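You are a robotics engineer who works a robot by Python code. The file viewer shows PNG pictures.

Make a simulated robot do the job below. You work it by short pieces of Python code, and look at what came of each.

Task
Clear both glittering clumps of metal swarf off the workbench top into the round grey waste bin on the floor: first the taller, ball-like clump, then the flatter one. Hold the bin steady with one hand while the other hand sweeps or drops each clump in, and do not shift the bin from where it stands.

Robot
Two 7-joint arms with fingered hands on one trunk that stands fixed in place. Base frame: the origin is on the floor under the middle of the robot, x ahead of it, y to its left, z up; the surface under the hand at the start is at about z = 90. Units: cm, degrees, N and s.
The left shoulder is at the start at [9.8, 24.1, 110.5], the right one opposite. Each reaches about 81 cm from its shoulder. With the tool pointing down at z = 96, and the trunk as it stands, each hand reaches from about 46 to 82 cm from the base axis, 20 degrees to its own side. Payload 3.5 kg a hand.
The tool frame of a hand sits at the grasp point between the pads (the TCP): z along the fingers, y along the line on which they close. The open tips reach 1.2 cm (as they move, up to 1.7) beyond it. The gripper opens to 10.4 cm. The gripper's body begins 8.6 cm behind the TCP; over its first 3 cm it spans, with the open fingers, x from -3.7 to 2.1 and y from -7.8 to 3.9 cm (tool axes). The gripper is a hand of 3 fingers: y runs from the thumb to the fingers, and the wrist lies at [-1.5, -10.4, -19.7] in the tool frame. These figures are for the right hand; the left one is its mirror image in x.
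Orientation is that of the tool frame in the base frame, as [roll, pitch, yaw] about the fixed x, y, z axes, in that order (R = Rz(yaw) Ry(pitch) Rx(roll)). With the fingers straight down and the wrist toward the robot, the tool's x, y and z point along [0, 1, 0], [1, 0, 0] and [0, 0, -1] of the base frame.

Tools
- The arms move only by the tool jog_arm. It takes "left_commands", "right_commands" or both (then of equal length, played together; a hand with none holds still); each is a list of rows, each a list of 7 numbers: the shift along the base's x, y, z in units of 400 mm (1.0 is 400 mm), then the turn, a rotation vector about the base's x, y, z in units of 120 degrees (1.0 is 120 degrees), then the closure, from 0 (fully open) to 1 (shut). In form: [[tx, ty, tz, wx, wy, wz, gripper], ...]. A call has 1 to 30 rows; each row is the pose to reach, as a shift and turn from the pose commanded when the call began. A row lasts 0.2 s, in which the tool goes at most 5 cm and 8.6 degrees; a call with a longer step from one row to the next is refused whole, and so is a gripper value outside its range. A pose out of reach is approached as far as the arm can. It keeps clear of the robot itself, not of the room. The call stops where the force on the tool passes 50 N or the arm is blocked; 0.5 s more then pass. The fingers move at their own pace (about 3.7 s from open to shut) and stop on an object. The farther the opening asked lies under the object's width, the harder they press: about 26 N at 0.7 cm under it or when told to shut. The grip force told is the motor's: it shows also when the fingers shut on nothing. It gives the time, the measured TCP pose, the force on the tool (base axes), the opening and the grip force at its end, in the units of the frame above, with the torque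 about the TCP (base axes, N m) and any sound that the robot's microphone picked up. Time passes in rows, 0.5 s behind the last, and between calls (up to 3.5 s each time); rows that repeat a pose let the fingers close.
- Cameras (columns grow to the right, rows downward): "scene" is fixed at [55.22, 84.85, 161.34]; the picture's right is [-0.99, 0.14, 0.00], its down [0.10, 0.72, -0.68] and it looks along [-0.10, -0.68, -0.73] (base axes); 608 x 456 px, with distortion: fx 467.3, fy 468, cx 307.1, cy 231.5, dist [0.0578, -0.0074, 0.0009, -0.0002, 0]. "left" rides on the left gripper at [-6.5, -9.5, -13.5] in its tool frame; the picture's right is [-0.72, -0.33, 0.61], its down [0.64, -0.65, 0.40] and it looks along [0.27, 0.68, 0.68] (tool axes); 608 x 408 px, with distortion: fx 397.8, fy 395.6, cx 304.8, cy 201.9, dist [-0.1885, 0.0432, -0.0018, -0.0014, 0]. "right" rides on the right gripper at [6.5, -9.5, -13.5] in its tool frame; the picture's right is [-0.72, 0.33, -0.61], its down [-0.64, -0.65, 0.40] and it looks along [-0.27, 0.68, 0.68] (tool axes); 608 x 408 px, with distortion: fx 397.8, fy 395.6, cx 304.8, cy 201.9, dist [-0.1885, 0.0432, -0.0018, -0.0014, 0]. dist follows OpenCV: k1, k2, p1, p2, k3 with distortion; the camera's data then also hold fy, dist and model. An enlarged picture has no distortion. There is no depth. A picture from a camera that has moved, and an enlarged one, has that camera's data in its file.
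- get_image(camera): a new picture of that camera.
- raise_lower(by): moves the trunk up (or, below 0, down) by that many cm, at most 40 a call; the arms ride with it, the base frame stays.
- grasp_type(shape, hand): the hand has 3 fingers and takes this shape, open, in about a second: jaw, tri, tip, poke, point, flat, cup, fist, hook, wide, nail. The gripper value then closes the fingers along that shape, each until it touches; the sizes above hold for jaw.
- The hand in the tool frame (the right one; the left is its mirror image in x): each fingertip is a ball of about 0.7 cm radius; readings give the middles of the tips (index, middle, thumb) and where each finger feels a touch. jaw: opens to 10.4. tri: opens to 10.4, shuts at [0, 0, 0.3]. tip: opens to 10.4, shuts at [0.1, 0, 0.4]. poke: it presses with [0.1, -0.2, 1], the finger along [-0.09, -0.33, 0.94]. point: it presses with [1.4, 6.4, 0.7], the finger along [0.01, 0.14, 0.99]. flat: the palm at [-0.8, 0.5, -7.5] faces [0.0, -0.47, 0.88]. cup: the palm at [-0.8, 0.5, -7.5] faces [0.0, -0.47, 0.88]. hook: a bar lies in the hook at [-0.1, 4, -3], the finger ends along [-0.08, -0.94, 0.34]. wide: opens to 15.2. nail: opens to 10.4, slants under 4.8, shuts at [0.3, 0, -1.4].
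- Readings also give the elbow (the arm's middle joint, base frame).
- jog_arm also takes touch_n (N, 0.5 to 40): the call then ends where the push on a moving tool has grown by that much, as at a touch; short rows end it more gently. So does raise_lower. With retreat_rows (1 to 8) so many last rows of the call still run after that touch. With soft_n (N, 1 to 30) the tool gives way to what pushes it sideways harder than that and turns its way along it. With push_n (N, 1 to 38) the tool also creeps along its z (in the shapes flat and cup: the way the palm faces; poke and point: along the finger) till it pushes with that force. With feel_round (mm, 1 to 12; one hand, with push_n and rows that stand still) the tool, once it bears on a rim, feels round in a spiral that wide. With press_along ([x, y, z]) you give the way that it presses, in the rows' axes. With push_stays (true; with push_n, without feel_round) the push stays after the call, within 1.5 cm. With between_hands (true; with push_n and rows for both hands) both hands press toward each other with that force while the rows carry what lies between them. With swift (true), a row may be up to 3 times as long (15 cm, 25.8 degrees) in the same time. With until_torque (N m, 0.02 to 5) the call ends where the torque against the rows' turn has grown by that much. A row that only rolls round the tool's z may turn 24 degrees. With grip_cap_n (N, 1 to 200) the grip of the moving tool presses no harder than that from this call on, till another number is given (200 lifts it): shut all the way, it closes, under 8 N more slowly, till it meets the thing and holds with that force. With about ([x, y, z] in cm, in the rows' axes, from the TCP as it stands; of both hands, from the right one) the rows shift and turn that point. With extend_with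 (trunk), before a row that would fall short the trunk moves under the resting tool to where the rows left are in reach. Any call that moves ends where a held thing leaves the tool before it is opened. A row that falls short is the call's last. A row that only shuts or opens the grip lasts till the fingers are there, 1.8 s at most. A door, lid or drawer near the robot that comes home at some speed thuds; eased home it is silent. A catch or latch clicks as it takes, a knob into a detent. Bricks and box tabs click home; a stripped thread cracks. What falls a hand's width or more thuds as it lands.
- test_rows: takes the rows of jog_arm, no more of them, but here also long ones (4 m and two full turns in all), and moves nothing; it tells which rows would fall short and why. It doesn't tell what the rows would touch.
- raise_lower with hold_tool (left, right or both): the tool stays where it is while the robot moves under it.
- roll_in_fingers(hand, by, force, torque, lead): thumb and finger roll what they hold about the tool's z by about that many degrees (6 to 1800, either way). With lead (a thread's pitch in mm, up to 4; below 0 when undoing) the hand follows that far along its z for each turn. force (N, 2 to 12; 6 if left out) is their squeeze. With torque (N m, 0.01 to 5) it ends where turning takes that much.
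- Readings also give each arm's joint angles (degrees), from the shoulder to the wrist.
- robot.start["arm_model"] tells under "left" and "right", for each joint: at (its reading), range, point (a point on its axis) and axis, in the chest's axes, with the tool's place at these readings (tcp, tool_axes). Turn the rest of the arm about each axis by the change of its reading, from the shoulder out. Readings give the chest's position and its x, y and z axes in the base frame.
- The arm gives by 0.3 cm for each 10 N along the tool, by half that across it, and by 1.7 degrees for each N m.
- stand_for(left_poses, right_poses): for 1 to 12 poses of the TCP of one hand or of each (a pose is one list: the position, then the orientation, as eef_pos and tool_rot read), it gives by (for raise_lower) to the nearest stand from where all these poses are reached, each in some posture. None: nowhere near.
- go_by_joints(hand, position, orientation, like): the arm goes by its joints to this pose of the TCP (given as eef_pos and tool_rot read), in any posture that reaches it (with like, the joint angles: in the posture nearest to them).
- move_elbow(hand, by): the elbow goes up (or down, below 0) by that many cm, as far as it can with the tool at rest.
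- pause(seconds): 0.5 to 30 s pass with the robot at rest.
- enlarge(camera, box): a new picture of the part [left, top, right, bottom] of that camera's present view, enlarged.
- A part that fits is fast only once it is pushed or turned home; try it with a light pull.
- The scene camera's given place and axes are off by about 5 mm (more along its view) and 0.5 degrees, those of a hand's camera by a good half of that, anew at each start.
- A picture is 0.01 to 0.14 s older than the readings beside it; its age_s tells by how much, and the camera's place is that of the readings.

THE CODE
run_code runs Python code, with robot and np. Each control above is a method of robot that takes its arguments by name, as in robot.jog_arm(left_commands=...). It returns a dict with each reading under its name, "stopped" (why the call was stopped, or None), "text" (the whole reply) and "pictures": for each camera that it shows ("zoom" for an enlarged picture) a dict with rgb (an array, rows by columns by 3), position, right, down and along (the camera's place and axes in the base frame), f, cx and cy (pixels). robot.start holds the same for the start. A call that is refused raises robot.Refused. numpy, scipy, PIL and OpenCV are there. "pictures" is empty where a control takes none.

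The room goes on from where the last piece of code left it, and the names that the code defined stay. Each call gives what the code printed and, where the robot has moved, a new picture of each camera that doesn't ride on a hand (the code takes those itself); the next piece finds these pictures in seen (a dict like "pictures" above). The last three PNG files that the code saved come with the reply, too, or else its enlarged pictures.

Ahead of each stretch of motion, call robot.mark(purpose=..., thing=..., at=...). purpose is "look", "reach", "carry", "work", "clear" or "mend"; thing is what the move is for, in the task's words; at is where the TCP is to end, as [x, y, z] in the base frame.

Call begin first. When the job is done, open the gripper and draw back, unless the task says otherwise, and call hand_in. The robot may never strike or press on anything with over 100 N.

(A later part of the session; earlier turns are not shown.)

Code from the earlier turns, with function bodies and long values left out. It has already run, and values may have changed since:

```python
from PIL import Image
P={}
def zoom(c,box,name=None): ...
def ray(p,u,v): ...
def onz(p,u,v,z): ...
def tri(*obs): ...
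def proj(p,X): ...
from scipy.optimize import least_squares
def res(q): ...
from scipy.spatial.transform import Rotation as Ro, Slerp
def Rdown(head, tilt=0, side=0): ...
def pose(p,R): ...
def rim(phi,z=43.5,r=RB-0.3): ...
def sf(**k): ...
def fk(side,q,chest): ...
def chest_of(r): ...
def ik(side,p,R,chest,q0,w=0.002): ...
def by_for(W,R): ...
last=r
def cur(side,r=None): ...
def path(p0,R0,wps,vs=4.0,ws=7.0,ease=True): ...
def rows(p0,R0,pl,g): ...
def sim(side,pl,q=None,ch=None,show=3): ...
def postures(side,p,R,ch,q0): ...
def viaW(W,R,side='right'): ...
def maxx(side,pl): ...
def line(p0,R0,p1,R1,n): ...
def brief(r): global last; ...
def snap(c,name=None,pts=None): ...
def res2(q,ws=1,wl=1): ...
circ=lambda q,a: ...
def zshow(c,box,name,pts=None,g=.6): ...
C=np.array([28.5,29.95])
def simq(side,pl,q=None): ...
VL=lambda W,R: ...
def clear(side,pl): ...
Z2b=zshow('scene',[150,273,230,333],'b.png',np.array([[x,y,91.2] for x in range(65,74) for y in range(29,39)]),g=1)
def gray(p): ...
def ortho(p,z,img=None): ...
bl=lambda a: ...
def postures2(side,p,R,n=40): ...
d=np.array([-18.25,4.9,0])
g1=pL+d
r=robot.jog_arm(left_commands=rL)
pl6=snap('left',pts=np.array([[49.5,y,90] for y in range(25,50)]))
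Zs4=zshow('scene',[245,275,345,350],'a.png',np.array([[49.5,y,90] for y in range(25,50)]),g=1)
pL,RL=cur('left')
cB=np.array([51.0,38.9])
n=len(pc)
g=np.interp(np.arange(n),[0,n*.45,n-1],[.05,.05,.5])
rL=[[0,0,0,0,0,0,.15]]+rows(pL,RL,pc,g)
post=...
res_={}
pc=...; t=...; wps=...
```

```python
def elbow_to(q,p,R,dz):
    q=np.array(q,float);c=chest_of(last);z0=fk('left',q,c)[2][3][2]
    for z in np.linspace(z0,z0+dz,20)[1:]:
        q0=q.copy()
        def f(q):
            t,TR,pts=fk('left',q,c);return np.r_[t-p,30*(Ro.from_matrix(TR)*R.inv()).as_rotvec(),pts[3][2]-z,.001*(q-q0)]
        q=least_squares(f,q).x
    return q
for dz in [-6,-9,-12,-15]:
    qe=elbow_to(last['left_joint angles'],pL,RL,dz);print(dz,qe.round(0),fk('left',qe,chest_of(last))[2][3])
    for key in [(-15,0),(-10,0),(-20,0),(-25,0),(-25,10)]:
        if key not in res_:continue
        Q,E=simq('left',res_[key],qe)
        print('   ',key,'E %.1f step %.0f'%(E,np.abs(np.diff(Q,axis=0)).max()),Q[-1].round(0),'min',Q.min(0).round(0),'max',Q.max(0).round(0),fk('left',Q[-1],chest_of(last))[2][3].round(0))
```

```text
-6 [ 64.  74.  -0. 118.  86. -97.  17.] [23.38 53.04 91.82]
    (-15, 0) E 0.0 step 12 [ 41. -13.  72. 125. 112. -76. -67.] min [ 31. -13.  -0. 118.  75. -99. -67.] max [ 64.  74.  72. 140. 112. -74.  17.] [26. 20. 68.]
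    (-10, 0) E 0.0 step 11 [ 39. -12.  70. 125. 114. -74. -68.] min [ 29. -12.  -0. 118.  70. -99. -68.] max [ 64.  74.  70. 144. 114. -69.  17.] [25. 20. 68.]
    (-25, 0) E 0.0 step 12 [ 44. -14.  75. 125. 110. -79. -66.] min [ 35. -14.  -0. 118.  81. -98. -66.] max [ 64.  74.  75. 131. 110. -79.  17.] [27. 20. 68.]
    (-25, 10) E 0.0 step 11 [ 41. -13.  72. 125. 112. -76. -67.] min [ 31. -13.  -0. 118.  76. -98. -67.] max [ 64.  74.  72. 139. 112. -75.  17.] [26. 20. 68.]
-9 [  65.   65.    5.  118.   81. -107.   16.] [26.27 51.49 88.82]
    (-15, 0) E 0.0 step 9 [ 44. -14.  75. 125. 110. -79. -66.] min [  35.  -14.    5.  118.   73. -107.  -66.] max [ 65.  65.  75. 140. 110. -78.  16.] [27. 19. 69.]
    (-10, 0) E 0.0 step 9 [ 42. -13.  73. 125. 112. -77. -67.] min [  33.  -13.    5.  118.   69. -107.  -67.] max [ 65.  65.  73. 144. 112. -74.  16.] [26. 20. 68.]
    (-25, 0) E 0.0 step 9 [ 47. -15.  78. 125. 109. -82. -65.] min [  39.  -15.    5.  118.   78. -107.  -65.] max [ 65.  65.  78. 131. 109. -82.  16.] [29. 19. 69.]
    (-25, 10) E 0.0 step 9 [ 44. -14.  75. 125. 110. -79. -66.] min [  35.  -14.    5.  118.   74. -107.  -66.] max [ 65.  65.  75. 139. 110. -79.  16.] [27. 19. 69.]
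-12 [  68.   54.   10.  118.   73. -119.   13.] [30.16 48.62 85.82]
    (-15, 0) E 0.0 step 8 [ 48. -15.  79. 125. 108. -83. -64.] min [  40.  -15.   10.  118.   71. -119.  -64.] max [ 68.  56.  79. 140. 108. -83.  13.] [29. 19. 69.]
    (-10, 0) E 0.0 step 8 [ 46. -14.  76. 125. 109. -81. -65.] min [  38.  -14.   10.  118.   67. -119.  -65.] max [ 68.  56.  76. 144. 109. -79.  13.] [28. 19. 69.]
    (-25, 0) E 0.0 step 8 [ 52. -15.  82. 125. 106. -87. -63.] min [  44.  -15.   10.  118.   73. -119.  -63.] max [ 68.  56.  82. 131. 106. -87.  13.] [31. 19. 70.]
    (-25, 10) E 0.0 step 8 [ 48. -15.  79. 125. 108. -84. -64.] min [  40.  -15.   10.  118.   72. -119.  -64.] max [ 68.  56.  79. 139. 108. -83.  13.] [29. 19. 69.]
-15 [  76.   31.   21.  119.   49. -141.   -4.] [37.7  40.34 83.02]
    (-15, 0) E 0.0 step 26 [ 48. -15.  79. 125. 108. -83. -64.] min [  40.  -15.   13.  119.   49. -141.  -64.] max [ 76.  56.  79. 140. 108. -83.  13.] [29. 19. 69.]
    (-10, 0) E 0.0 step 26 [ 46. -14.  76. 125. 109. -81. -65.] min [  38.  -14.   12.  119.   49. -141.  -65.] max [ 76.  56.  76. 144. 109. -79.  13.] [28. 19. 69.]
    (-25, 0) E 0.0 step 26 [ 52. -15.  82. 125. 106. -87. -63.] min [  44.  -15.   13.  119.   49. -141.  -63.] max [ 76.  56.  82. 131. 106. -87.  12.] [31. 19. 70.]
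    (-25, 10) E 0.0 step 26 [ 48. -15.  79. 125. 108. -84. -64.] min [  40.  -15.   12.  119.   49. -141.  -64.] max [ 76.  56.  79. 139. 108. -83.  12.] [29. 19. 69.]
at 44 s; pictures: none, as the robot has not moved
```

```python
def jac(q,c):
    t,TR,pts=fk('left',q,c);J=np.zeros((6,7))
    for i in range(7):
        d=np.zeros(7);d[i]=.01;t2,R2,_=fk('left',q+d,c)
        J[:,i]=np.r_[t2-t,30*Ro.from_matrix(R2@TR.T).as_rotvec()]/.01
    return J
def selfmotion(q,p,R,sgn,n=30,st=6):
    c=chest_of(last);q=np.array(q,float);prev=None;out=[]
    for i in range(n):
        v=np.linalg.svd(jac(q,c))[2][-1]
        if prev is None:
            if (fk('left',q+v,c)[2][3][2]-fk('left',q,c)[2][3][2])*sgn<0:v=-v
        elif v@prev<0:v=-v
        prev=v;q=q+st*v
        for _ in range(3):
            t,TR,_p=fk('left',q,c);q=q-np.linalg.pinv(jac(q,c))@np.r_[t-p,30*(Ro.from_matrix(TR)*R.inv()).as_rotvec()]
        out.append(q.copy())
    return out
for sg in (-1,1):
    for qe in selfmotion(last['left_joint angles'],pL,RL,sg,n=21)[1::2]:
        Q,E=simq('left',res_[(-15,0)],qe)
        print(sg,qe.round(0),fk('left',qe,chest_of(last))[2][3].round(1),'-> E %.1f step %.0f'%(E,np.abs(np.diff(Q,axis=0)).max()),Q[-1].round(0),fk('left',Q[-1],chest_of(last))[2][3].round(0))
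```

```text
-1 [114.  88. -61. 118.  94. -81.  17.] [19.2 54.1 97.7] -> E 8.3 step 35 [ 170.  147. -131.  130.  164.  -25. -100.] [ 4. 42. 75.]
-1 [106.  88. -52. 118.  94. -82.  17.] [19.2 54.1 97.5] -> E 8.3 step 35 [ 170.  147. -131.  130.  164.  -25. -100.] [ 4. 42. 75.]
-1 [ 98.  88. -43. 118.  94. -82.  17.] [19.3 54.1 97.4] -> E 8.3 step 35 [ 170.  147. -131.  130.  164.  -25. -100.] [ 4. 42. 75.]
-1 [ 89.  87. -35. 118.  94. -83.  17.] [19.5 54.1 97.2] -> E 8.3 step 35 [ 170.  147. -131.  130.  164.  -25. -100.] [ 4. 42. 75.]
-1 [ 81.  87. -26. 118.  93. -83.  17.] [19.7 54.1 96.8] -> E 8.3 step 34 [ 170.  147. -131.  130.  164.  -25. -100.] [ 4. 42. 75.]
-1 [ 73.  85. -17. 118.  92. -85.  17.] [20.1 54.  96.2] -> E 8.3 step 34 [ 170.  147. -131.  130.  164.  -25. -100.] [ 4. 42. 75.]
-1 [ 67.  82.  -9. 118.  91. -88.  17.] [20.9 53.9 95. ] -> E 8.3 step 34 [ 170.  147. -131.  130.  164.  -25. -100.] [ 4. 42. 75.]
-1 [ 64.  77.  -2. 118.  87. -94.  17.] [22.6 53.4 92.8] -> E 0.0 step 12 [ 40. -13.  72. 125. 113. -75. -67.] [26. 20. 68.]
-1 [  64.   70.    3.  118.   83. -102.   16.] [24.7 52.4 90.3] -> E 0.0 step 10 [ 42. -13.  73. 125. 111. -77. -66.] [27. 20. 68.]
-1 [  65.   63.    6.  118.   79. -109.   15.] [27.1 51.  88.1] -> E 0.0 step 9 [ 45. -14.  76. 125. 110. -80. -65.] [28. 19. 69.]
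1 [131.  88. -78. 118.  95. -81.  17.] [19.  54.1 97.9] -> E 8.3 step 35 [ 170.  147. -131.  130.  164.  -25. -100.] [ 4. 42. 75.]
1 [139.  89. -86. 118.  95. -81.  17.] [19.  54.1 98. ] -> E 8.3 step 35 [ 170.  147. -131.  130.  164.  -25. -100.] [ 4. 42. 75.]
1 [148.  89. -95. 118.  95. -80.  17.] [18.9 54.1 98.1] -> E 8.3 step 35 [ 170.  147. -131.  130.  164.  -25. -100.] [ 4. 42. 75.]
1 [ 156.   88. -103.  118.   95.  -80.   17.] [18.9 54.1 98.2] -> E 8.3 step 35 [ 170.  147. -131.  130.  164.  -25. -100.] [ 4. 42. 75.]
1 [ 165.   88. -112.  118.   95.  -80.   17.] [18.8 54.1 98.3] -> E 8.3 step 35 [ 170.  147. -131.  130.  164.  -25. -100.] [ 4. 42. 75.]
1 [ 173.   88. -121.  118.   95.  -79.   17.] [18.8 54.1 98.4] -> E 8.3 step 35 [ 170.  147. -131.  130.  164.  -25. -100.] [ 4. 42. 75.]
1 [ 181.   88. -129.  118.   95.  -79.   17.] [18.7 54.1 98.5] -> E 8.3 step 35 [ 170.  147. -131.  130.  164.  -25. -100.] [ 4. 42. 75.]
1 [ 190.   88. -138.  118.   96.  -79.   17.] [18.6 54.1 98.7] -> E 8.3 step 35 [ 170.  147. -131.  130.  164.  -25. -100.] [ 4. 42. 75.]
1 [ 198.   87. -146.  118.   96.  -78.   16.] [18.4 54.1 98.9] -> E 8.3 step 35 [ 170.  147. -131.  130.  164.  -25. -100.] [ 4. 42. 75.]
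1 [ 206.   87. -155.  118.   97.  -77.   16.] [18.2 54.1 99.3] -> E 8.3 step 39 [ 170.  147. -131.  130.  164.  -25. -100.] [ 4. 42. 75.]
at 44 s; pictures: none, as the robot has not moved
```

```python
robot.mark(purpose="reach",thing="flatter clump of swarf (its overhang)",at=[47.4,39.7,91.4])
r=robot.jog_arm(left_commands=[[0,0,0,0,0,0,.22],[0,0,.5/40,0,0,0,.16],[0,0,1.0/40,0,0,0,.08]]);last=r
print(r['left_eef_pos'],r['left_width'],r['stopped'],[l for l in r['text'].split('\n') if 'heard' in l])
r=robot.move_elbow(hand='left',by=-6);brief(r)
Zs5=zshow('scene',[245,275,345,350],'a.png',np.array([[49.5,y,90] for y in range(25,50)]),g=1)
```

```text
[50.86, 38.54, 92.21] 9.49 None []
time_s: 47.8
left_eef_pos: [50.86, 38.54, 92.19]
left_tool_rot: [180.0, 0.0, 74.9]
left_ft_force: [0.6, 0.6, 0.3]
left_torque: [0.02, -0.01, 0.01]
left_width: 9.48
left_finger_force: 0.1
left_fingertips: [[-0.64, 5.49, 0.38], [1.07, 5.53, 0.38], [-0.03, -5.6, 0.3]]
left_joint angles: [68.5, 73.2, -3.2, 117.1, 86.2, -99.1, 17.0]
left_elbow: [24.26, 53.18, 92.15]
right_eef_pos: [28.47, 13.51, 43.08]
right_tool_rot: [-180.0, -0.4, -179.6]
right_ft_force: [-0.7, 0.0, 0.9]
right_torque: [0.04, -0.03, -0.01]
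right_width: 0.26
right_finger_force: 11.6
right_fingertips: [[0.58, 0.75, 0.4], [-1.19, 1.05, 0.39], [-0.01, -0.46, 0.16]]
right_touch: [[0.6, 0.26, 0.39], [-1.23, 0.44, 0.46], [0.14, 0.01, 0.05]]
right_joint angles: [62.3, 3.0, -109.4, 89.1, -154.1, 39.0, -160.7]
right_elbow: [34.47, -22.8, 72.25]
chest position: [13.98, 0.01, 97.03]
chest axes: [[0.9222, 0.0001, -0.3867], [-0.0001, 1.0, 0.0002], [0.3867, -0.0001, 0.9222]]
stopped: None
at 48 s; pictures: scene, a.png
```

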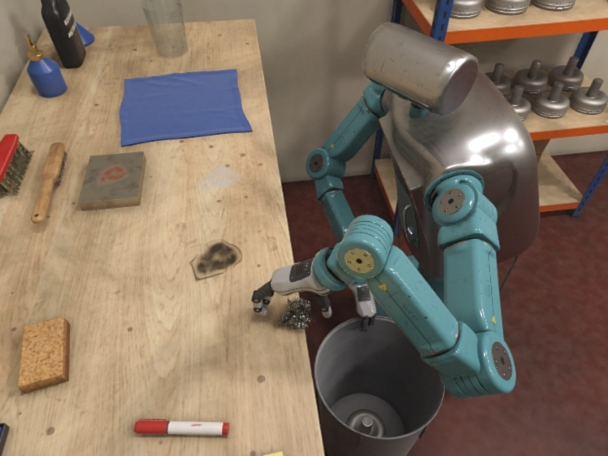

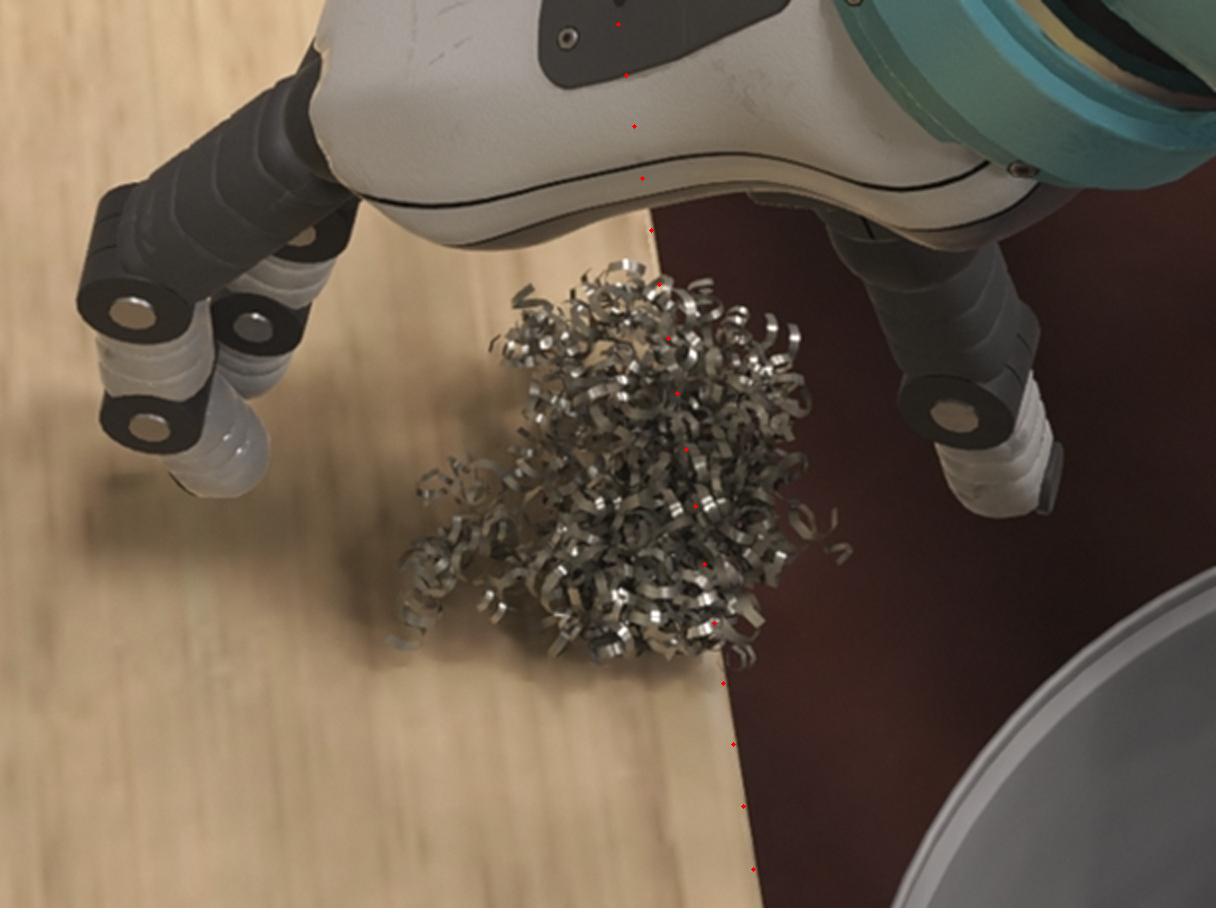

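```python
pL,RL=cur('left')
wps=[([50.0,38.95,92.1],Rdown(-15,20)),([48.8,39.3,91.8],Rdown(-15,42)),([47.7,39.6,91.4],Rdown(-15,68)),([47.5,39.65,91.4],Rdown(-15,100))]
pc=path(pL,RL,wps,ws=7);n=len(pc)
g=np.interp(np.arange(n),[0,n*.4,n-1],[.08,.08,.52])
rL=rows(pL,RL,pc,g);qs=sim('left',pc,show=2)
print(robot.test_rows(left_commands=rL)['text'])
gp=(np.array([48.2,39.5,91.5]),Rdown(-15,100))
for nm,post in dict(a=[([46,40,93],Rdown(-17,99)),([39,38,88],Rdown(-45,85)),([35,35,68],Rdown(-60,55)),([32,32,50],Rdown(-60,30))],
                    b=[([46,40,93],Rdown(-17,99)),([40,38,86],Rdown(-40,90)),([35,35,68],Rdown(-55,70)),([32,32,51],Rdown(-60,35))],
                    c=[([46,40,93],Rdown(-17,99)),([41,38,86],Rdown(-30,95)),([36,35,68],Rdown(-40,70)),([33,33,51],Rdown(-45,35))],
                    ).items():
    pp=path(*gp,post,vs=4,ws=7);Q,E=simq('left',pp,qs)
    print(nm,len(pp),'E %.1f step %.0f'%(E,np.abs(np.diff(Q,axis=0)).max()),Q.min(0).round(0),Q.max(0).round(0),Q[-1].round(0),fk('left',Q[-1],chest_of(last))[2][[3,5]].round(0))
    print(robot.test_rows(left_commands=rL+rows(pL,RL,[gp]+pp[1::2]+[pp[-1]],1))['text'].split('\n')[0])
```

```text
0 [51. 39. 92.] [ 61.  73.   5. 119.  86. -98.  17.] el [23. 53. 91.] wr [ 40.  43. 111.] 0.0
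2 [50. 39. 92.] [  46.   60.   29.  127.   79. -100.   13.] el [23. 51. 85.] wr [ 36.  44. 109.] 0.0
4 [50. 39. 92.] [ 38.  47.  44. 134.  75. -97.   5.] el [23. 47. 78.] wr [ 32.  45. 105.] 0.0
6 [49. 39. 92.] [ 34.  33.  54. 138.  75. -91.  -5.] el [22. 43. 73.] wr [ 29.  46. 100.] 0.0
8 [48. 39. 92.] [ 32.  20.  61. 140.  79. -84. -18.] el [22. 37. 69.] wr [27. 47. 95.] 0.0
10 [48. 40. 91.] [ 32.   7.  66. 138.  87. -78. -32.] el [22. 31. 67.] wr [27. 47. 90.] 0.0
12 [48. 40. 91.] [ 35.  -3.  69. 134.  96. -75. -47.] el [23. 25. 67.] wr [27. 47. 85.] 0.0
14 [48. 40. 91.] [ 39. -10.  71. 128. 106. -76. -61.] el [25. 21. 68.] wr [29. 46. 80.] 0.0
16 [48. 40. 91.] [ 42. -13.  73. 124. 112. -77. -67.] el [26. 20. 68.] wr [31. 46. 78.] 0.0
every row is in reach
left fingertips at the last pose, as now bent (base frame): [[46.9, 39.3, 96.9], [47.3, 40.9, 96.9], [48.8, 39.4, 86.0]]
a 17 E 0.0 step 8 [   1.  -13.   49.   95.   83. -115. -104.] [ 42.   9.  75. 127. 130. -76. -46.] [   1.    3.   49.   95.   83. -105. -104.] [[ 7. 28. 68.]
 [24. 49. 62.]]
every row is in reach
b 16 E 0.0 step 9 [   1.  -13.   50.   90.   88. -115. -104.] [ 42.   6.  75. 126. 129. -76. -53.] [   1.    4.   50.   93.   88. -106. -104.] [[ 7. 29. 68.]
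 [23. 50. 61.]]
every row is in reach
c 15 E 0.0 step 7 [   8.  -13.   65.   97.   80. -115. -102.] [ 42.  -6.  78. 126. 127. -76. -59.] [   8.   -7.   65.   97.   80. -108. -102.] [[ 9. 23. 67.]
 [20. 48. 61.]]
every row is in reach
at 48 s; pictures: scene
```

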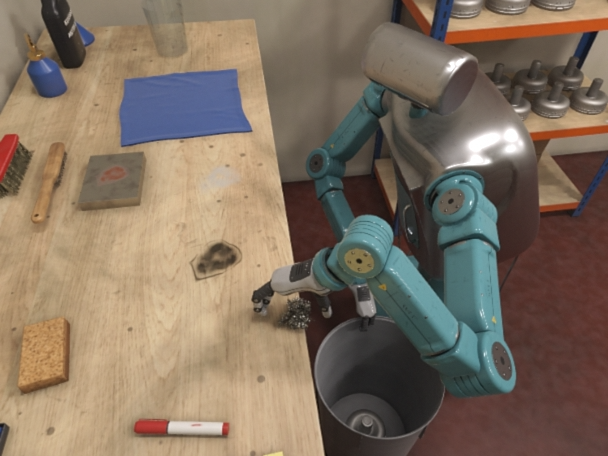

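```python
robot.mark(purpose="reach",thing="flatter clump of swarf (its overhang)",at=[47.5,39.65,91.4])
r=robot.jog_arm(left_commands=rL);brief(r)
pts=np.vstack([[[49.7,y,90] for y in range(25,55)],circ([51.05,38.9,4,90],np.arange(110,251,7))])
pl7=snap('left',pts=pts)
Zs6=zshow('scene',[245,275,345,350],'a.png',circ([51.05-.25,38.9,4,90],np.arange(0,360,10)),g=1)
```

```text
time_s: 51.7
left_eef_pos: [47.65, 39.65, 91.41]
left_tool_rot: [79.9, 0.1, 75.2]
left_ft_force: [0.4, -0.3, 0.3]
left_torque: [0.03, 0.0, 0.02]
left_width: 5.17
left_finger_force: 2.3
left_fingertips: [[-0.68, 3.1, 0.35], [1.12, 3.22, 0.41], [0.01, -3.48, 0.29]]
left_joint angles: [29.2, -8.0, 61.7, 124.4, 120.2, -63.3, -73.7]
left_elbow: [20.65, 22.58, 66.02]
right_eef_pos: [28.46, 13.51, 43.09]
right_tool_rot: [-180.0, -0.4, -179.7]
right_ft_force: [-0.4, -0.1, 1.0]
right_torque: [0.01, 0.06, -0.03]
right_width: 0.27
right_finger_force: 12.0
right_fingertips: [[0.7, 0.71, 0.4], [-1.06, 0.95, 0.34], [-0.01, -0.46, 0.16]]
right_touch: [[0.5, 0.29, 0.42], [-1.13, 0.35, 0.35], [0.16, 0.02, 0.12]]
right_joint angles: [62.3, 3.1, -109.3, 89.4, -154.2, 39.3, -160.6]
right_elbow: [34.43, -22.8, 72.36]
left joints allow a turn about the tool's z of: [160.0, -10.0]
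chest position: [13.91, 0.01, 96.82]
chest axes: [[0.9217, -0.0001, -0.388], [0.0, 1.0, -0.0001], [0.388, 0.0001, 0.9217]]
stopped: None
at 52 s; pictures: scene, left.png, a.png
```

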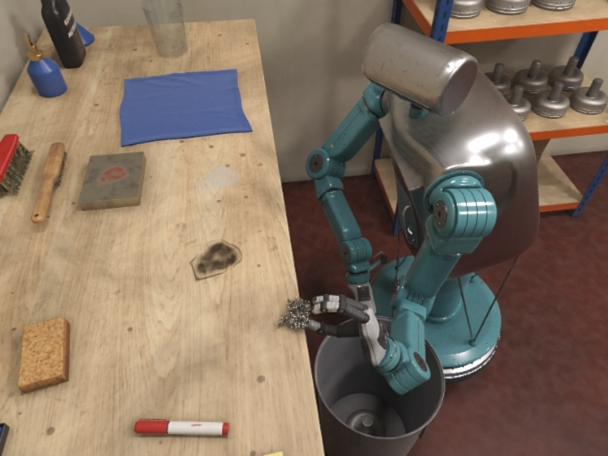

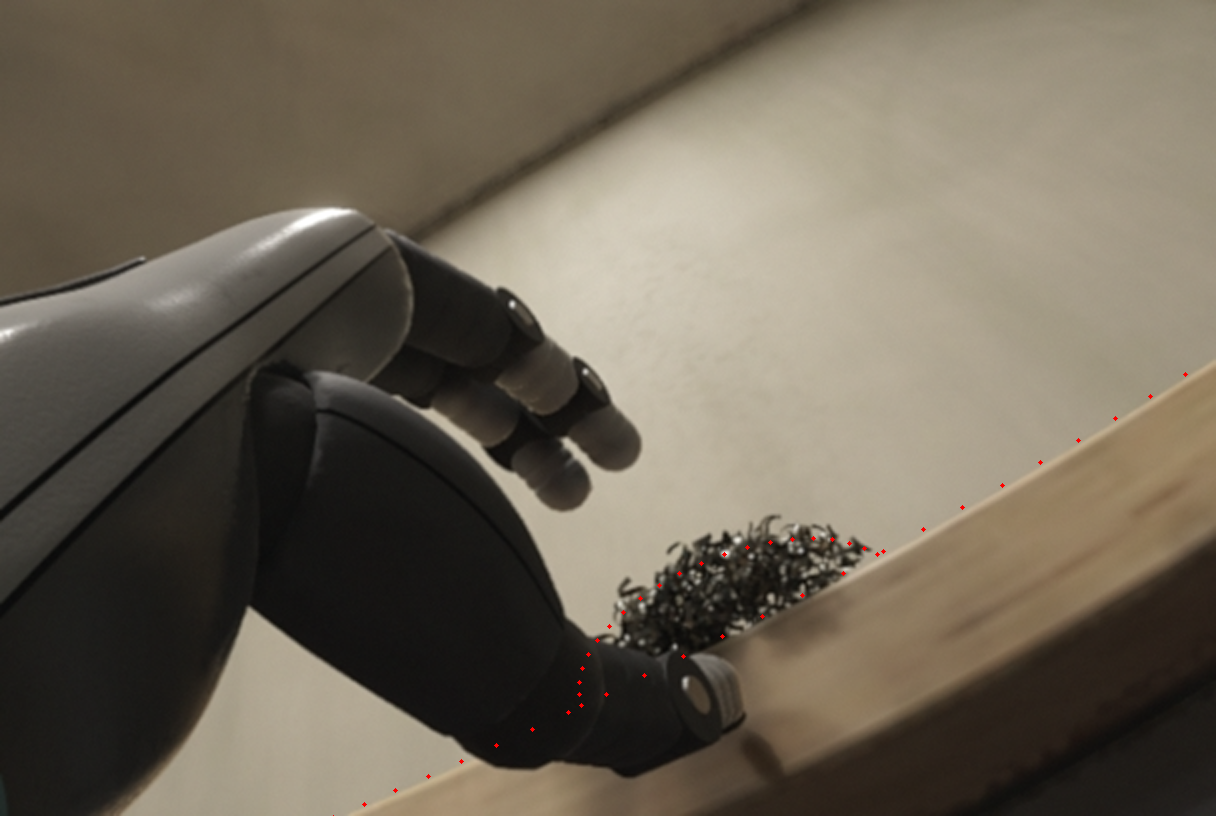

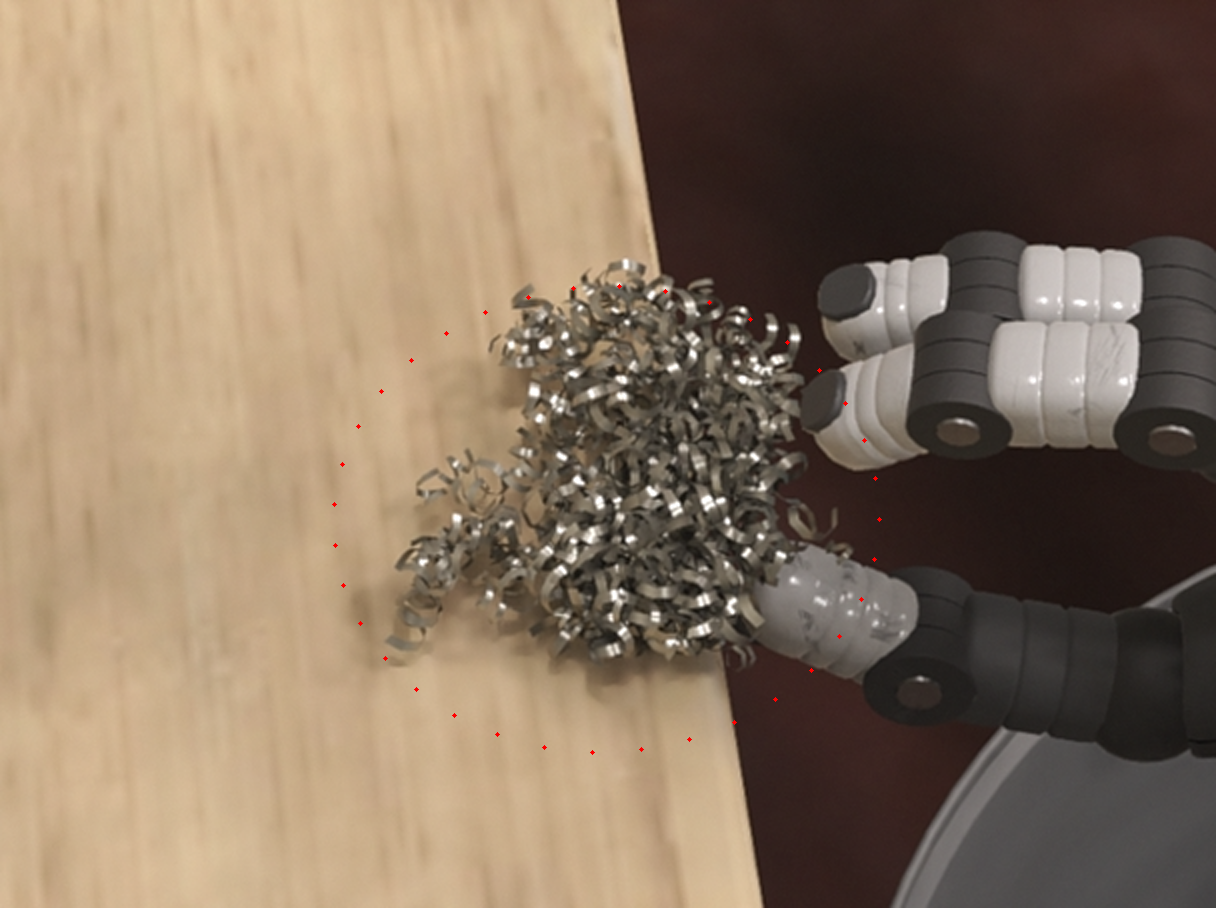

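```python
robot.mark(purpose="reach",thing="flatter clump of swarf (its overhang)",at=[48.3,39.5,91.45])
d=np.array([.72,-.15,.05])/40
rL=[[*(d*u).tolist(),0,0,0,gi] for u,gi in((.2,.58),(.5,.63),(.8,.68),(1,.72),(1,1))]
r=robot.jog_arm(left_commands=rL,grip_cap_n=5);brief(r)
pl7=snap('left')
Zs6=zshow('scene',[245,275,345,350],'a.png',g=1)
```

```text
time_s: 55.3
left_eef_pos: [48.41, 39.66, 91.48]
left_tool_rot: [80.0, 0.1, 75.1]
left_ft_force: [-0.6, 0.2, 0.0]
left_torque: [0.01, 0.0, -0.01]
left_width: 0.73
left_finger_force: 5.4
left_fingertips: [[-0.56, 1.09, 0.33], [1.08, 0.76, 0.44], [-0.06, -1.2, 0.27]]
left_touch: [[-0.49, 0.64, 0.55], [0.95, 0.32, 0.65], [0.05, -0.57, 0.52]]
left_joint angles: [24.1, -4.4, 56.0, 123.8, 124.8, -56.9, -78.5]
left_elbow: [18.41, 24.04, 66.02]
right_eef_pos: [28.47, 13.51, 43.1]
right_tool_rot: [-180.0, -0.4, -179.6]
right_ft_force: [-0.3, 0.4, 0.0]
right_torque: [0.03, 0.02, 0.02]
right_width: 0.24
right_finger_force: 12.3
right_fingertips: [[0.7, 0.71, 0.4], [-1.15, 0.99, 0.35], [-0.01, -0.46, 0.16]]
right_touch: [[0.58, 0.32, 0.44], [-1.12, 0.41, 0.49], [0.08, 0.07, 0.07]]
right_joint angles: [62.3, 3.1, -109.3, 89.4, -154.1, 39.3, -160.6]
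right_elbow: [34.43, -22.8, 72.36]
left joints allow a turn about the tool's z of: [160.0, -20.0]
chest position: [13.91, -0.0, 96.84]
chest axes: [[0.9217, 0.0, -0.3878], [0.0, 1.0, 0.0], [0.3878, 0.0, 0.9217]]
stopped: None
at 55 s; pictures: scene, left.png, a.png
```

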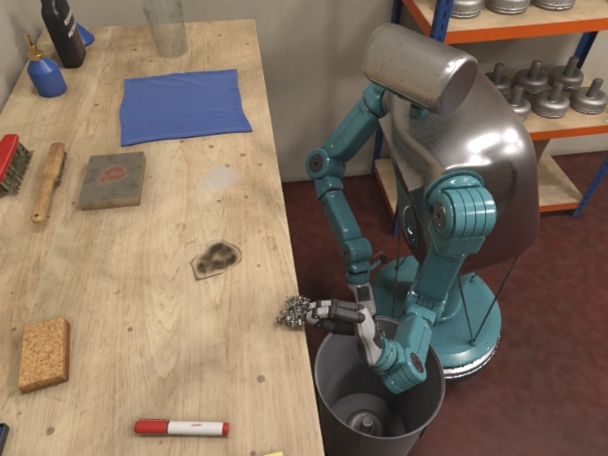

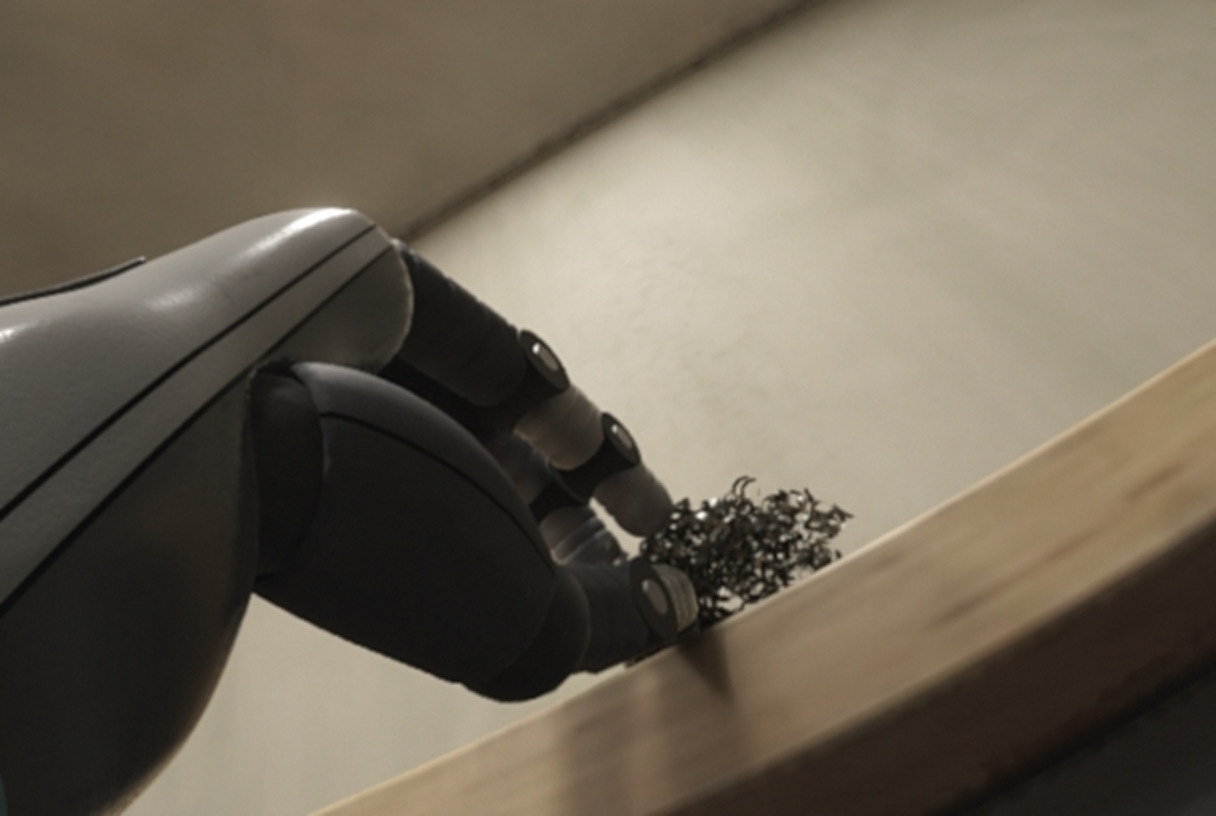

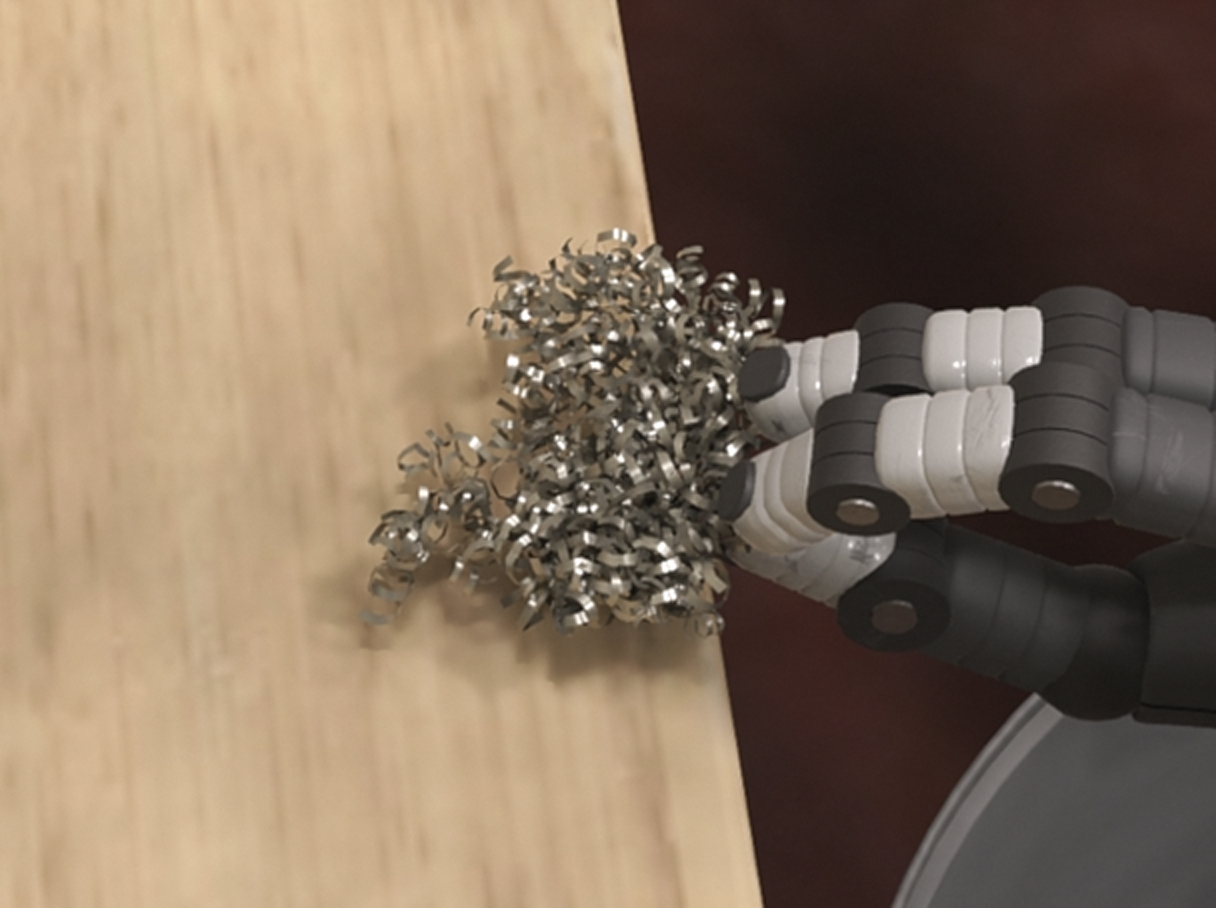

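```python
Za=zoom('left',[280,200,460,335])
robot.mark(purpose="carry",thing="flatter clump of swarf",at=[48.4,39.6,93])
r=robot.jog_arm(left_commands=[[0,0,d/40,0,0,0,1] for d in(.4,1.0,1.5)]);brief(r)
Zb=zoom('left',[280,200,460,335])
Image.fromarray(np.hstack([Za['rgb'],Zb['rgb']]).astype('uint8')).save('b.png')
Zs6=zshow('scene',[245,275,345,350],'a.png',g=1)
pL,RL=cur('left');cand={}
for nm,post in dict(a=[([41,37,92],Rdown(-35,95)),([34,35,78],Rdown(-55,80)),([30,33,52],Rdown(-60,45))],
                    b=[([41,37,92],Rdown(-30,97)),([35,35,78],Rdown(-45,88)),([30,33,53],Rdown(-55,52))],
                    c=[([41,37,92],Rdown(-35,95)),([34,35,78],Rdown(-55,70)),([30,33,50],Rdown(-60,25))]).items():
    pp=path(pL,RL,post,vs=3.6,ws=6);Q,E=simq('left',pp);cand[nm]=pp
    gap=min(np.hypot(max(49.7-(p+R.apply([0,0,3]))[0]-4,0),max((p+R.apply([0,-1.7,7]))[2]-90,0)) for p,R in pp)
    print(nm,len(pp),'gap %.1f E %.1f step %.0f'%(gap,E,np.abs(np.diff(Q,axis=0)).max()),Q.min(0).round(0),Q.max(0).round(0),Q[-1].round(0),fk('left',Q[-1],chest_of(last))[2][[3,5]].round(0))
    print(robot.test_rows(left_commands=rows(pL,RL,pp,1))['text'].split('\n')[0])
```

```text
time_s: 56.3
left_eef_pos: [48.28, 39.47, 93.05]
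left_tool_rot: [80.0, 0.1, 75.1]
left_ft_force: [0.2, 0.1, 0.4]
left_torque: [-0.01, -0.02, 0.01]
left_width: 0.71
left_finger_force: 4.9
left_fingertips: [[-0.58, 1.01, 0.39], [1.08, 0.76, 0.44], [-0.06, -1.2, 0.27]]
left_touch: [[-0.48, 0.62, 0.58], [0.87, 0.39, 0.49], [-0.04, -0.73, 0.48]]
left_joint angles: [21.6, -1.0, 53.3, 125.9, 126.3, -51.4, -78.2]
left_elbow: [16.6, 25.74, 65.97]
right_eef_pos: [28.47, 13.51, 43.09]
right_tool_rot: [-180.0, -0.4, -179.6]
right_ft_force: [0.5, 0.0, 0.3]
right_torque: [0.06, 0.03, 0.0]
right_width: 0.24
right_finger_force: 12.0
right_fingertips: [[0.7, 0.71, 0.4], [-1.15, 0.99, 0.35], [-0.01, -0.46, 0.16]]
right_touch: [[0.57, 0.29, 0.46], [-1.12, 0.37, 0.42], [0.14, -0.07, 0.11]]
right_joint angles: [62.3, 3.1, -109.3, 89.3, -154.1, 39.2, -160.7]
right_elbow: [34.43, -22.8, 72.36]
left joints allow a turn about the tool's z of: [170.0, -40.0]
chest position: [13.94, 0.07, 96.98]
chest axes: [[0.922, 0.0, -0.3873], [0.0, 1.0, 0.0], [0.3873, 0.0, 0.922]]
stopped: None
a 18 gap 1.9 E 0.0 step 8 [  -4.   -1.   47.   83.  103. -111. -110.] [ 22.  10.  61. 127. 146. -51. -65.] [  -3.   10.   47.   83.  103. -106. -110.] [[ 5. 32. 69.]
 [21. 52. 59.]]
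every row is in reach
b 17 gap 1.8 E 0.0 step 8 [  -2.   -1.   50.   80.  108. -111. -111.] [ 22.   8.  62. 128. 145. -51. -68.] [  -2.    8.   50.   80.  108. -108. -111.] [[ 5. 30. 69.]
 [19. 52. 57.]]
every row is in reach
c 19 gap 1.9 E 0.0 step 7 [ -10.   -1.   42.  100.   89. -102. -102.] [ 22.  12.  61. 126. 145. -51. -64.] [  -9.   10.   42.  100.   89.  -94. -102.] [[ 2. 31. 70.]
 [22. 49. 63.]]
every row is in reach
at 56 s; pictures: scene, b.png, a.png
```

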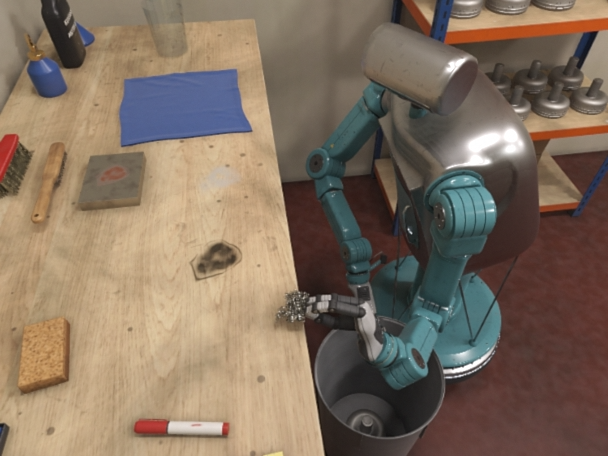

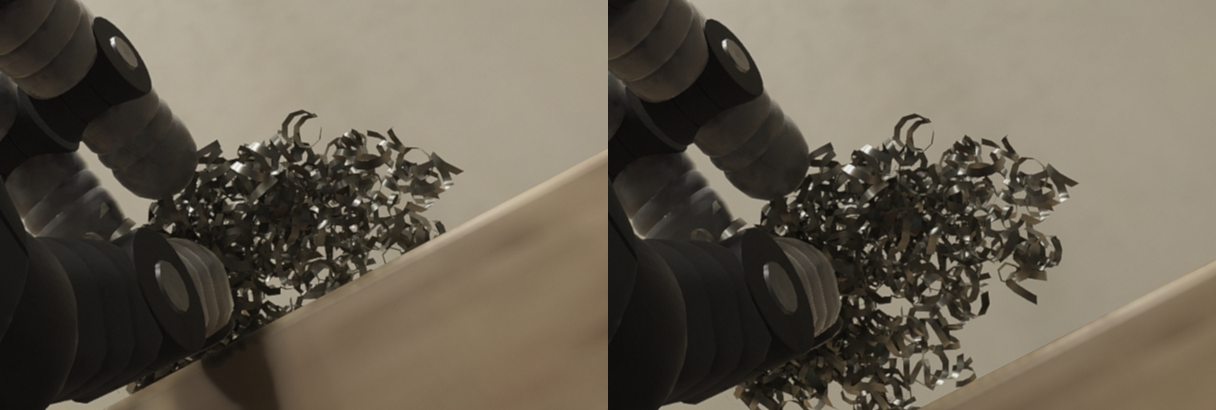

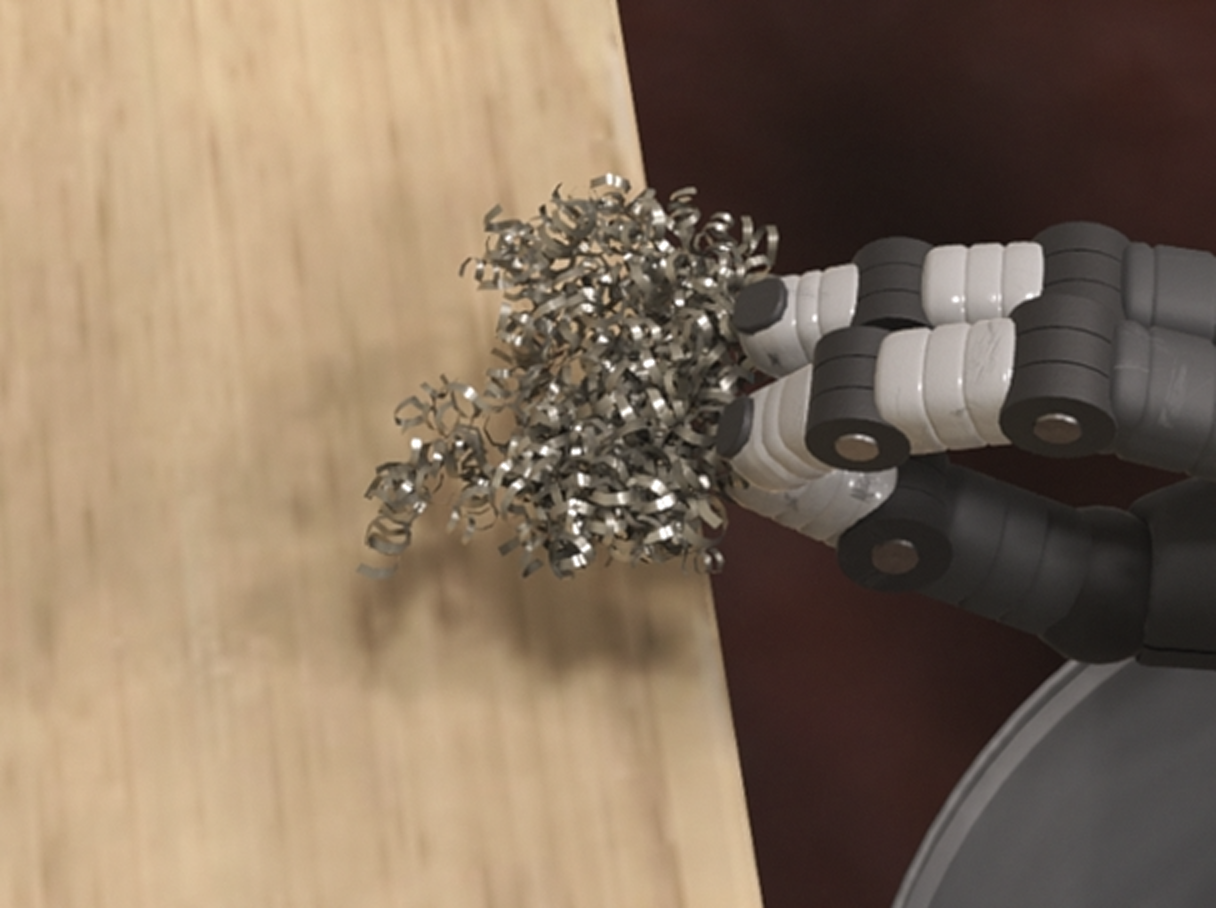

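```python
DB=np.array([30,33,51.])
pp=path(pL,RL,[([40,36.5,92.7],Rdown(-36,97)),([33.5,34,82],Rdown(-55,78)),(DB,Rdown(-60,28))],vs=3.8,ws=6.5)
Q,E=simq('left',pp);rL=rows(pL,RL,pp,1);t=robot.test_rows(left_commands=rL)['text']
print(len(pp),E,np.abs(np.diff(Q,axis=0)).max(),Q.min(0),Q.max(0),t)
if t.startswith('every') and E<.1:
    robot.mark(purpose="carry",thing="flatter clump of swarf",at=DB.tolist())
    r=robot.jog_arm(left_commands=rL);brief(r);pl8=snap('left')
```

```text
18 8.996440787253464e-05 7.1930793591451305 [  -8.73   -1.     44.18   99.17   90.61 -104.41 -101.9 ] [ 21.6    9.25  61.73 127.12 147.67 -51.4  -62.77] every row is in reach
left fingertips at the last pose, as now bent (base frame): [[30.0, 31.9, 51.0], [31.4, 32.9, 51.0], [29.6, 33.9, 50.1]]
time_s: 60.4
left_eef_pos: [30.08, 33.1, 51.01]
left_tool_rot: [152.0, -0.3, 30.1]
left_ft_force: [-0.9, 0.1, -0.5]
left_torque: [-0.01, 0.01, 0.01]
left_width: 0.51
left_finger_force: 4.8
left_fingertips: [[-0.7, 0.95, 0.41], [1.08, 0.76, 0.44], [-0.06, -1.2, 0.27]]
left_touch: [[-0.6, 0.5, 0.69], [0.89, 0.35, 0.58], [-0.11, -0.65, 0.54]]
left_joint angles: [-11.5, 13.0, 40.1, 98.9, 95.1, -91.2, -102.5]
left_elbow: [1.11, 32.61, 71.12]
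right_eef_pos: [28.47, 13.51, 43.1]
right_tool_rot: [-180.0, -0.4, -179.6]
right_ft_force: [0.4, 1.0, 0.1]
right_torque: [0.06, 0.01, 0.02]
right_width: 0.24
right_finger_force: 11.9
right_fingertips: [[0.7, 0.71, 0.4], [-1.15, 0.99, 0.35], [-0.01, -0.46, 0.16]]
right_touch: [[0.6, 0.31, 0.46], [-1.06, 0.38, 0.4], [0.16, -0.04, 0.19]]
right_joint angles: [62.3, 3.0, -109.4, 89.1, -154.1, 39.1, -160.7]
right_elbow: [34.26, -22.88, 72.37]
left joints allow a turn about the tool's z of: [220.0, -50.0]
chest position: [13.91, 0.07, 97.03]
chest axes: [[0.9222, 0.0, -0.3866], [0.0, 1.0, 0.0], [0.3866, 0.0, 0.9222]]
stopped: None
at 60 s; pictures: scene, left.png
```

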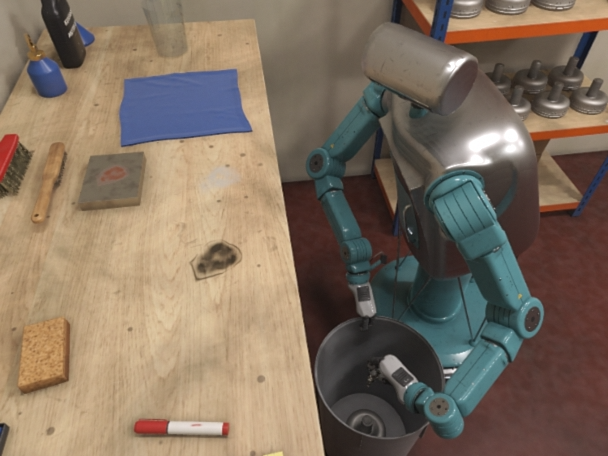

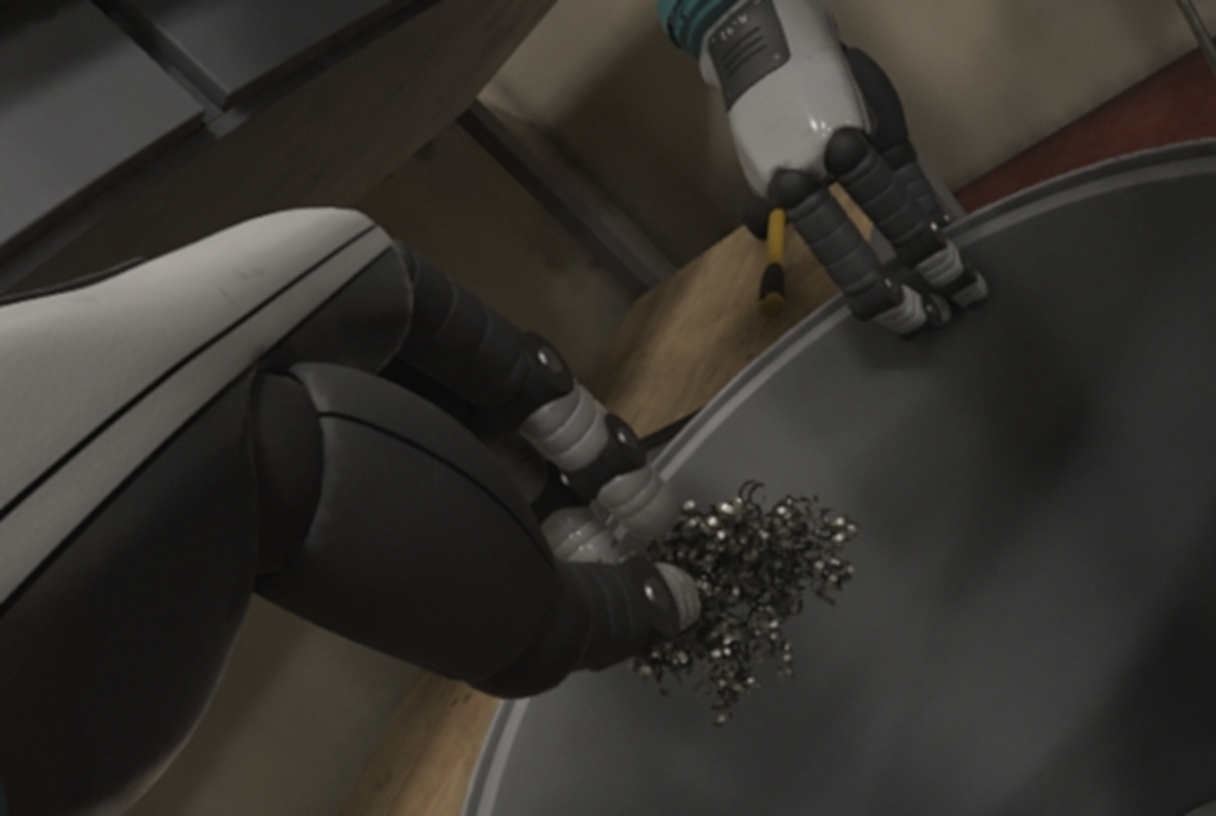

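```python
robot.mark(purpose="clear",thing="flatter clump of swarf",at=DB.tolist())
r=robot.jog_arm(left_commands=[[0,0,0,0,0,0,.45]]);brief(r)
pl8=snap('left');Zs7=zshow('scene',[290,306,490,456],'a.png',g=.7)
pL,RL=cur('left');p0,R0=cur('right')
def camat(side,p,R):
    sg=1 if side=='left' else -1;c=dict(P[side])
    c.update(position=np.array(p)+R.apply([-6.5*sg,-9.5,-13.5]),right=R.apply([-.72,-.33*sg,.61*sg]),down=R.apply([.64*sg,-.65,.4]),along=R.apply([.27*sg,.68,.68]));return c
for p,R in [([29,42,62],Rdown(-60,0)),([28,44,62],Rdown(-60,8)),([29,40,62],Rdown(-60,5))]:
    c=camat('left',p,R);uv=proj(c,circ([*C,13,2],np.arange(0,360,20)));pp=line(pL,RL,p,R,8);Q,E=simq('left',pp)
    print(p,c['position'],uv.min(0),uv.max(0),Q[-1].round(0),E.round(1),robot.test_rows(left_commands=rows(pL,RL,pp,0))['text'].split('\n')[0])
for p,R in [([31,6,58],Rdown(85,0)),([31,8,56],Rdown(85,0))]:
    pp=line(p0,R0,p,R,8);print(p,robot.test_rows(right_commands=rows(p0,R0,pp,0))['text'].split('\n')[0])
```

```text
time_s: 61.9
left_eef_pos: [30.08, 33.09, 51.04]
left_tool_rot: [151.9, -0.2, 30.1]
left_ft_force: [0.0, -0.2, 0.9]
left_mean force: [0.0, -0.03, 0.14]
left_torque: [0.01, -0.01, 0.0]
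left_width: 5.6
left_finger_force: 0.1
left_fingertips: [[-0.69, 3.56, 0.42], [1.05, 3.57, 0.4], [-0.03, -3.68, 0.31]]
left_joint angles: [-11.5, 12.9, 40.1, 99.0, 95.1, -91.2, -102.4]
left_elbow: [1.11, 32.61, 71.12]
right_eef_pos: [28.47, 13.51, 43.1]
right_tool_rot: [-180.0, -0.4, -179.6]
right_ft_force: [-0.7, -0.2, -1.3]
right_mean force: [0.15, -0.05, 0.1]
right_torque: [0.02, -0.04, -0.01]
right_width: 0.24
right_finger_force: 12.2
right_fingertips: [[0.7, 0.71, 0.4], [-1.15, 0.99, 0.35], [-0.01, -0.46, 0.16]]
right_touch: [[0.6, 0.35, 0.35], [-1.15, 0.4, 0.3], [0.05, 0.0, 0.1]]
right_joint angles: [62.3, 3.0, -109.4, 89.1, -154.1, 39.1, -160.7]
right_elbow: [34.26, -22.88, 72.37]
left joints allow a turn about the tool's z of: [220.0, -50.0]
chest position: [13.92, 0.07, 97.02]
chest axes: [[0.9222, 0.0, -0.3867], [0.0, 1.0, 0.0], [0.3867, 0.0, 0.9222]]
heard: thud, thud
stopped: None
[29, 42, 62] [18.62 46.98 75.5 ] [455.34 227.82] [605.61 373.41] [-19.  28.  53. 123.  87. -96. -73.] 0.0 every row is in reach
[28, 44, 62] [16.73 50.52 74.05] [477.53 256.21] [633.43 405.05] [-20.  28.  57. 114.  96. -98. -82.] 0.0 every row is in reach
[29, 40, 62] [18.05 45.96 74.62] [473.12 261.14] [630.99 413.31] [-19.  25.  53. 124.  90. -95. -74.] 0.0 every row is in reach
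[31, 6, 58] every row is in reach
[31, 8, 56] every row is in reach
at 62 s; pictures: scene, left.png, a.png
```

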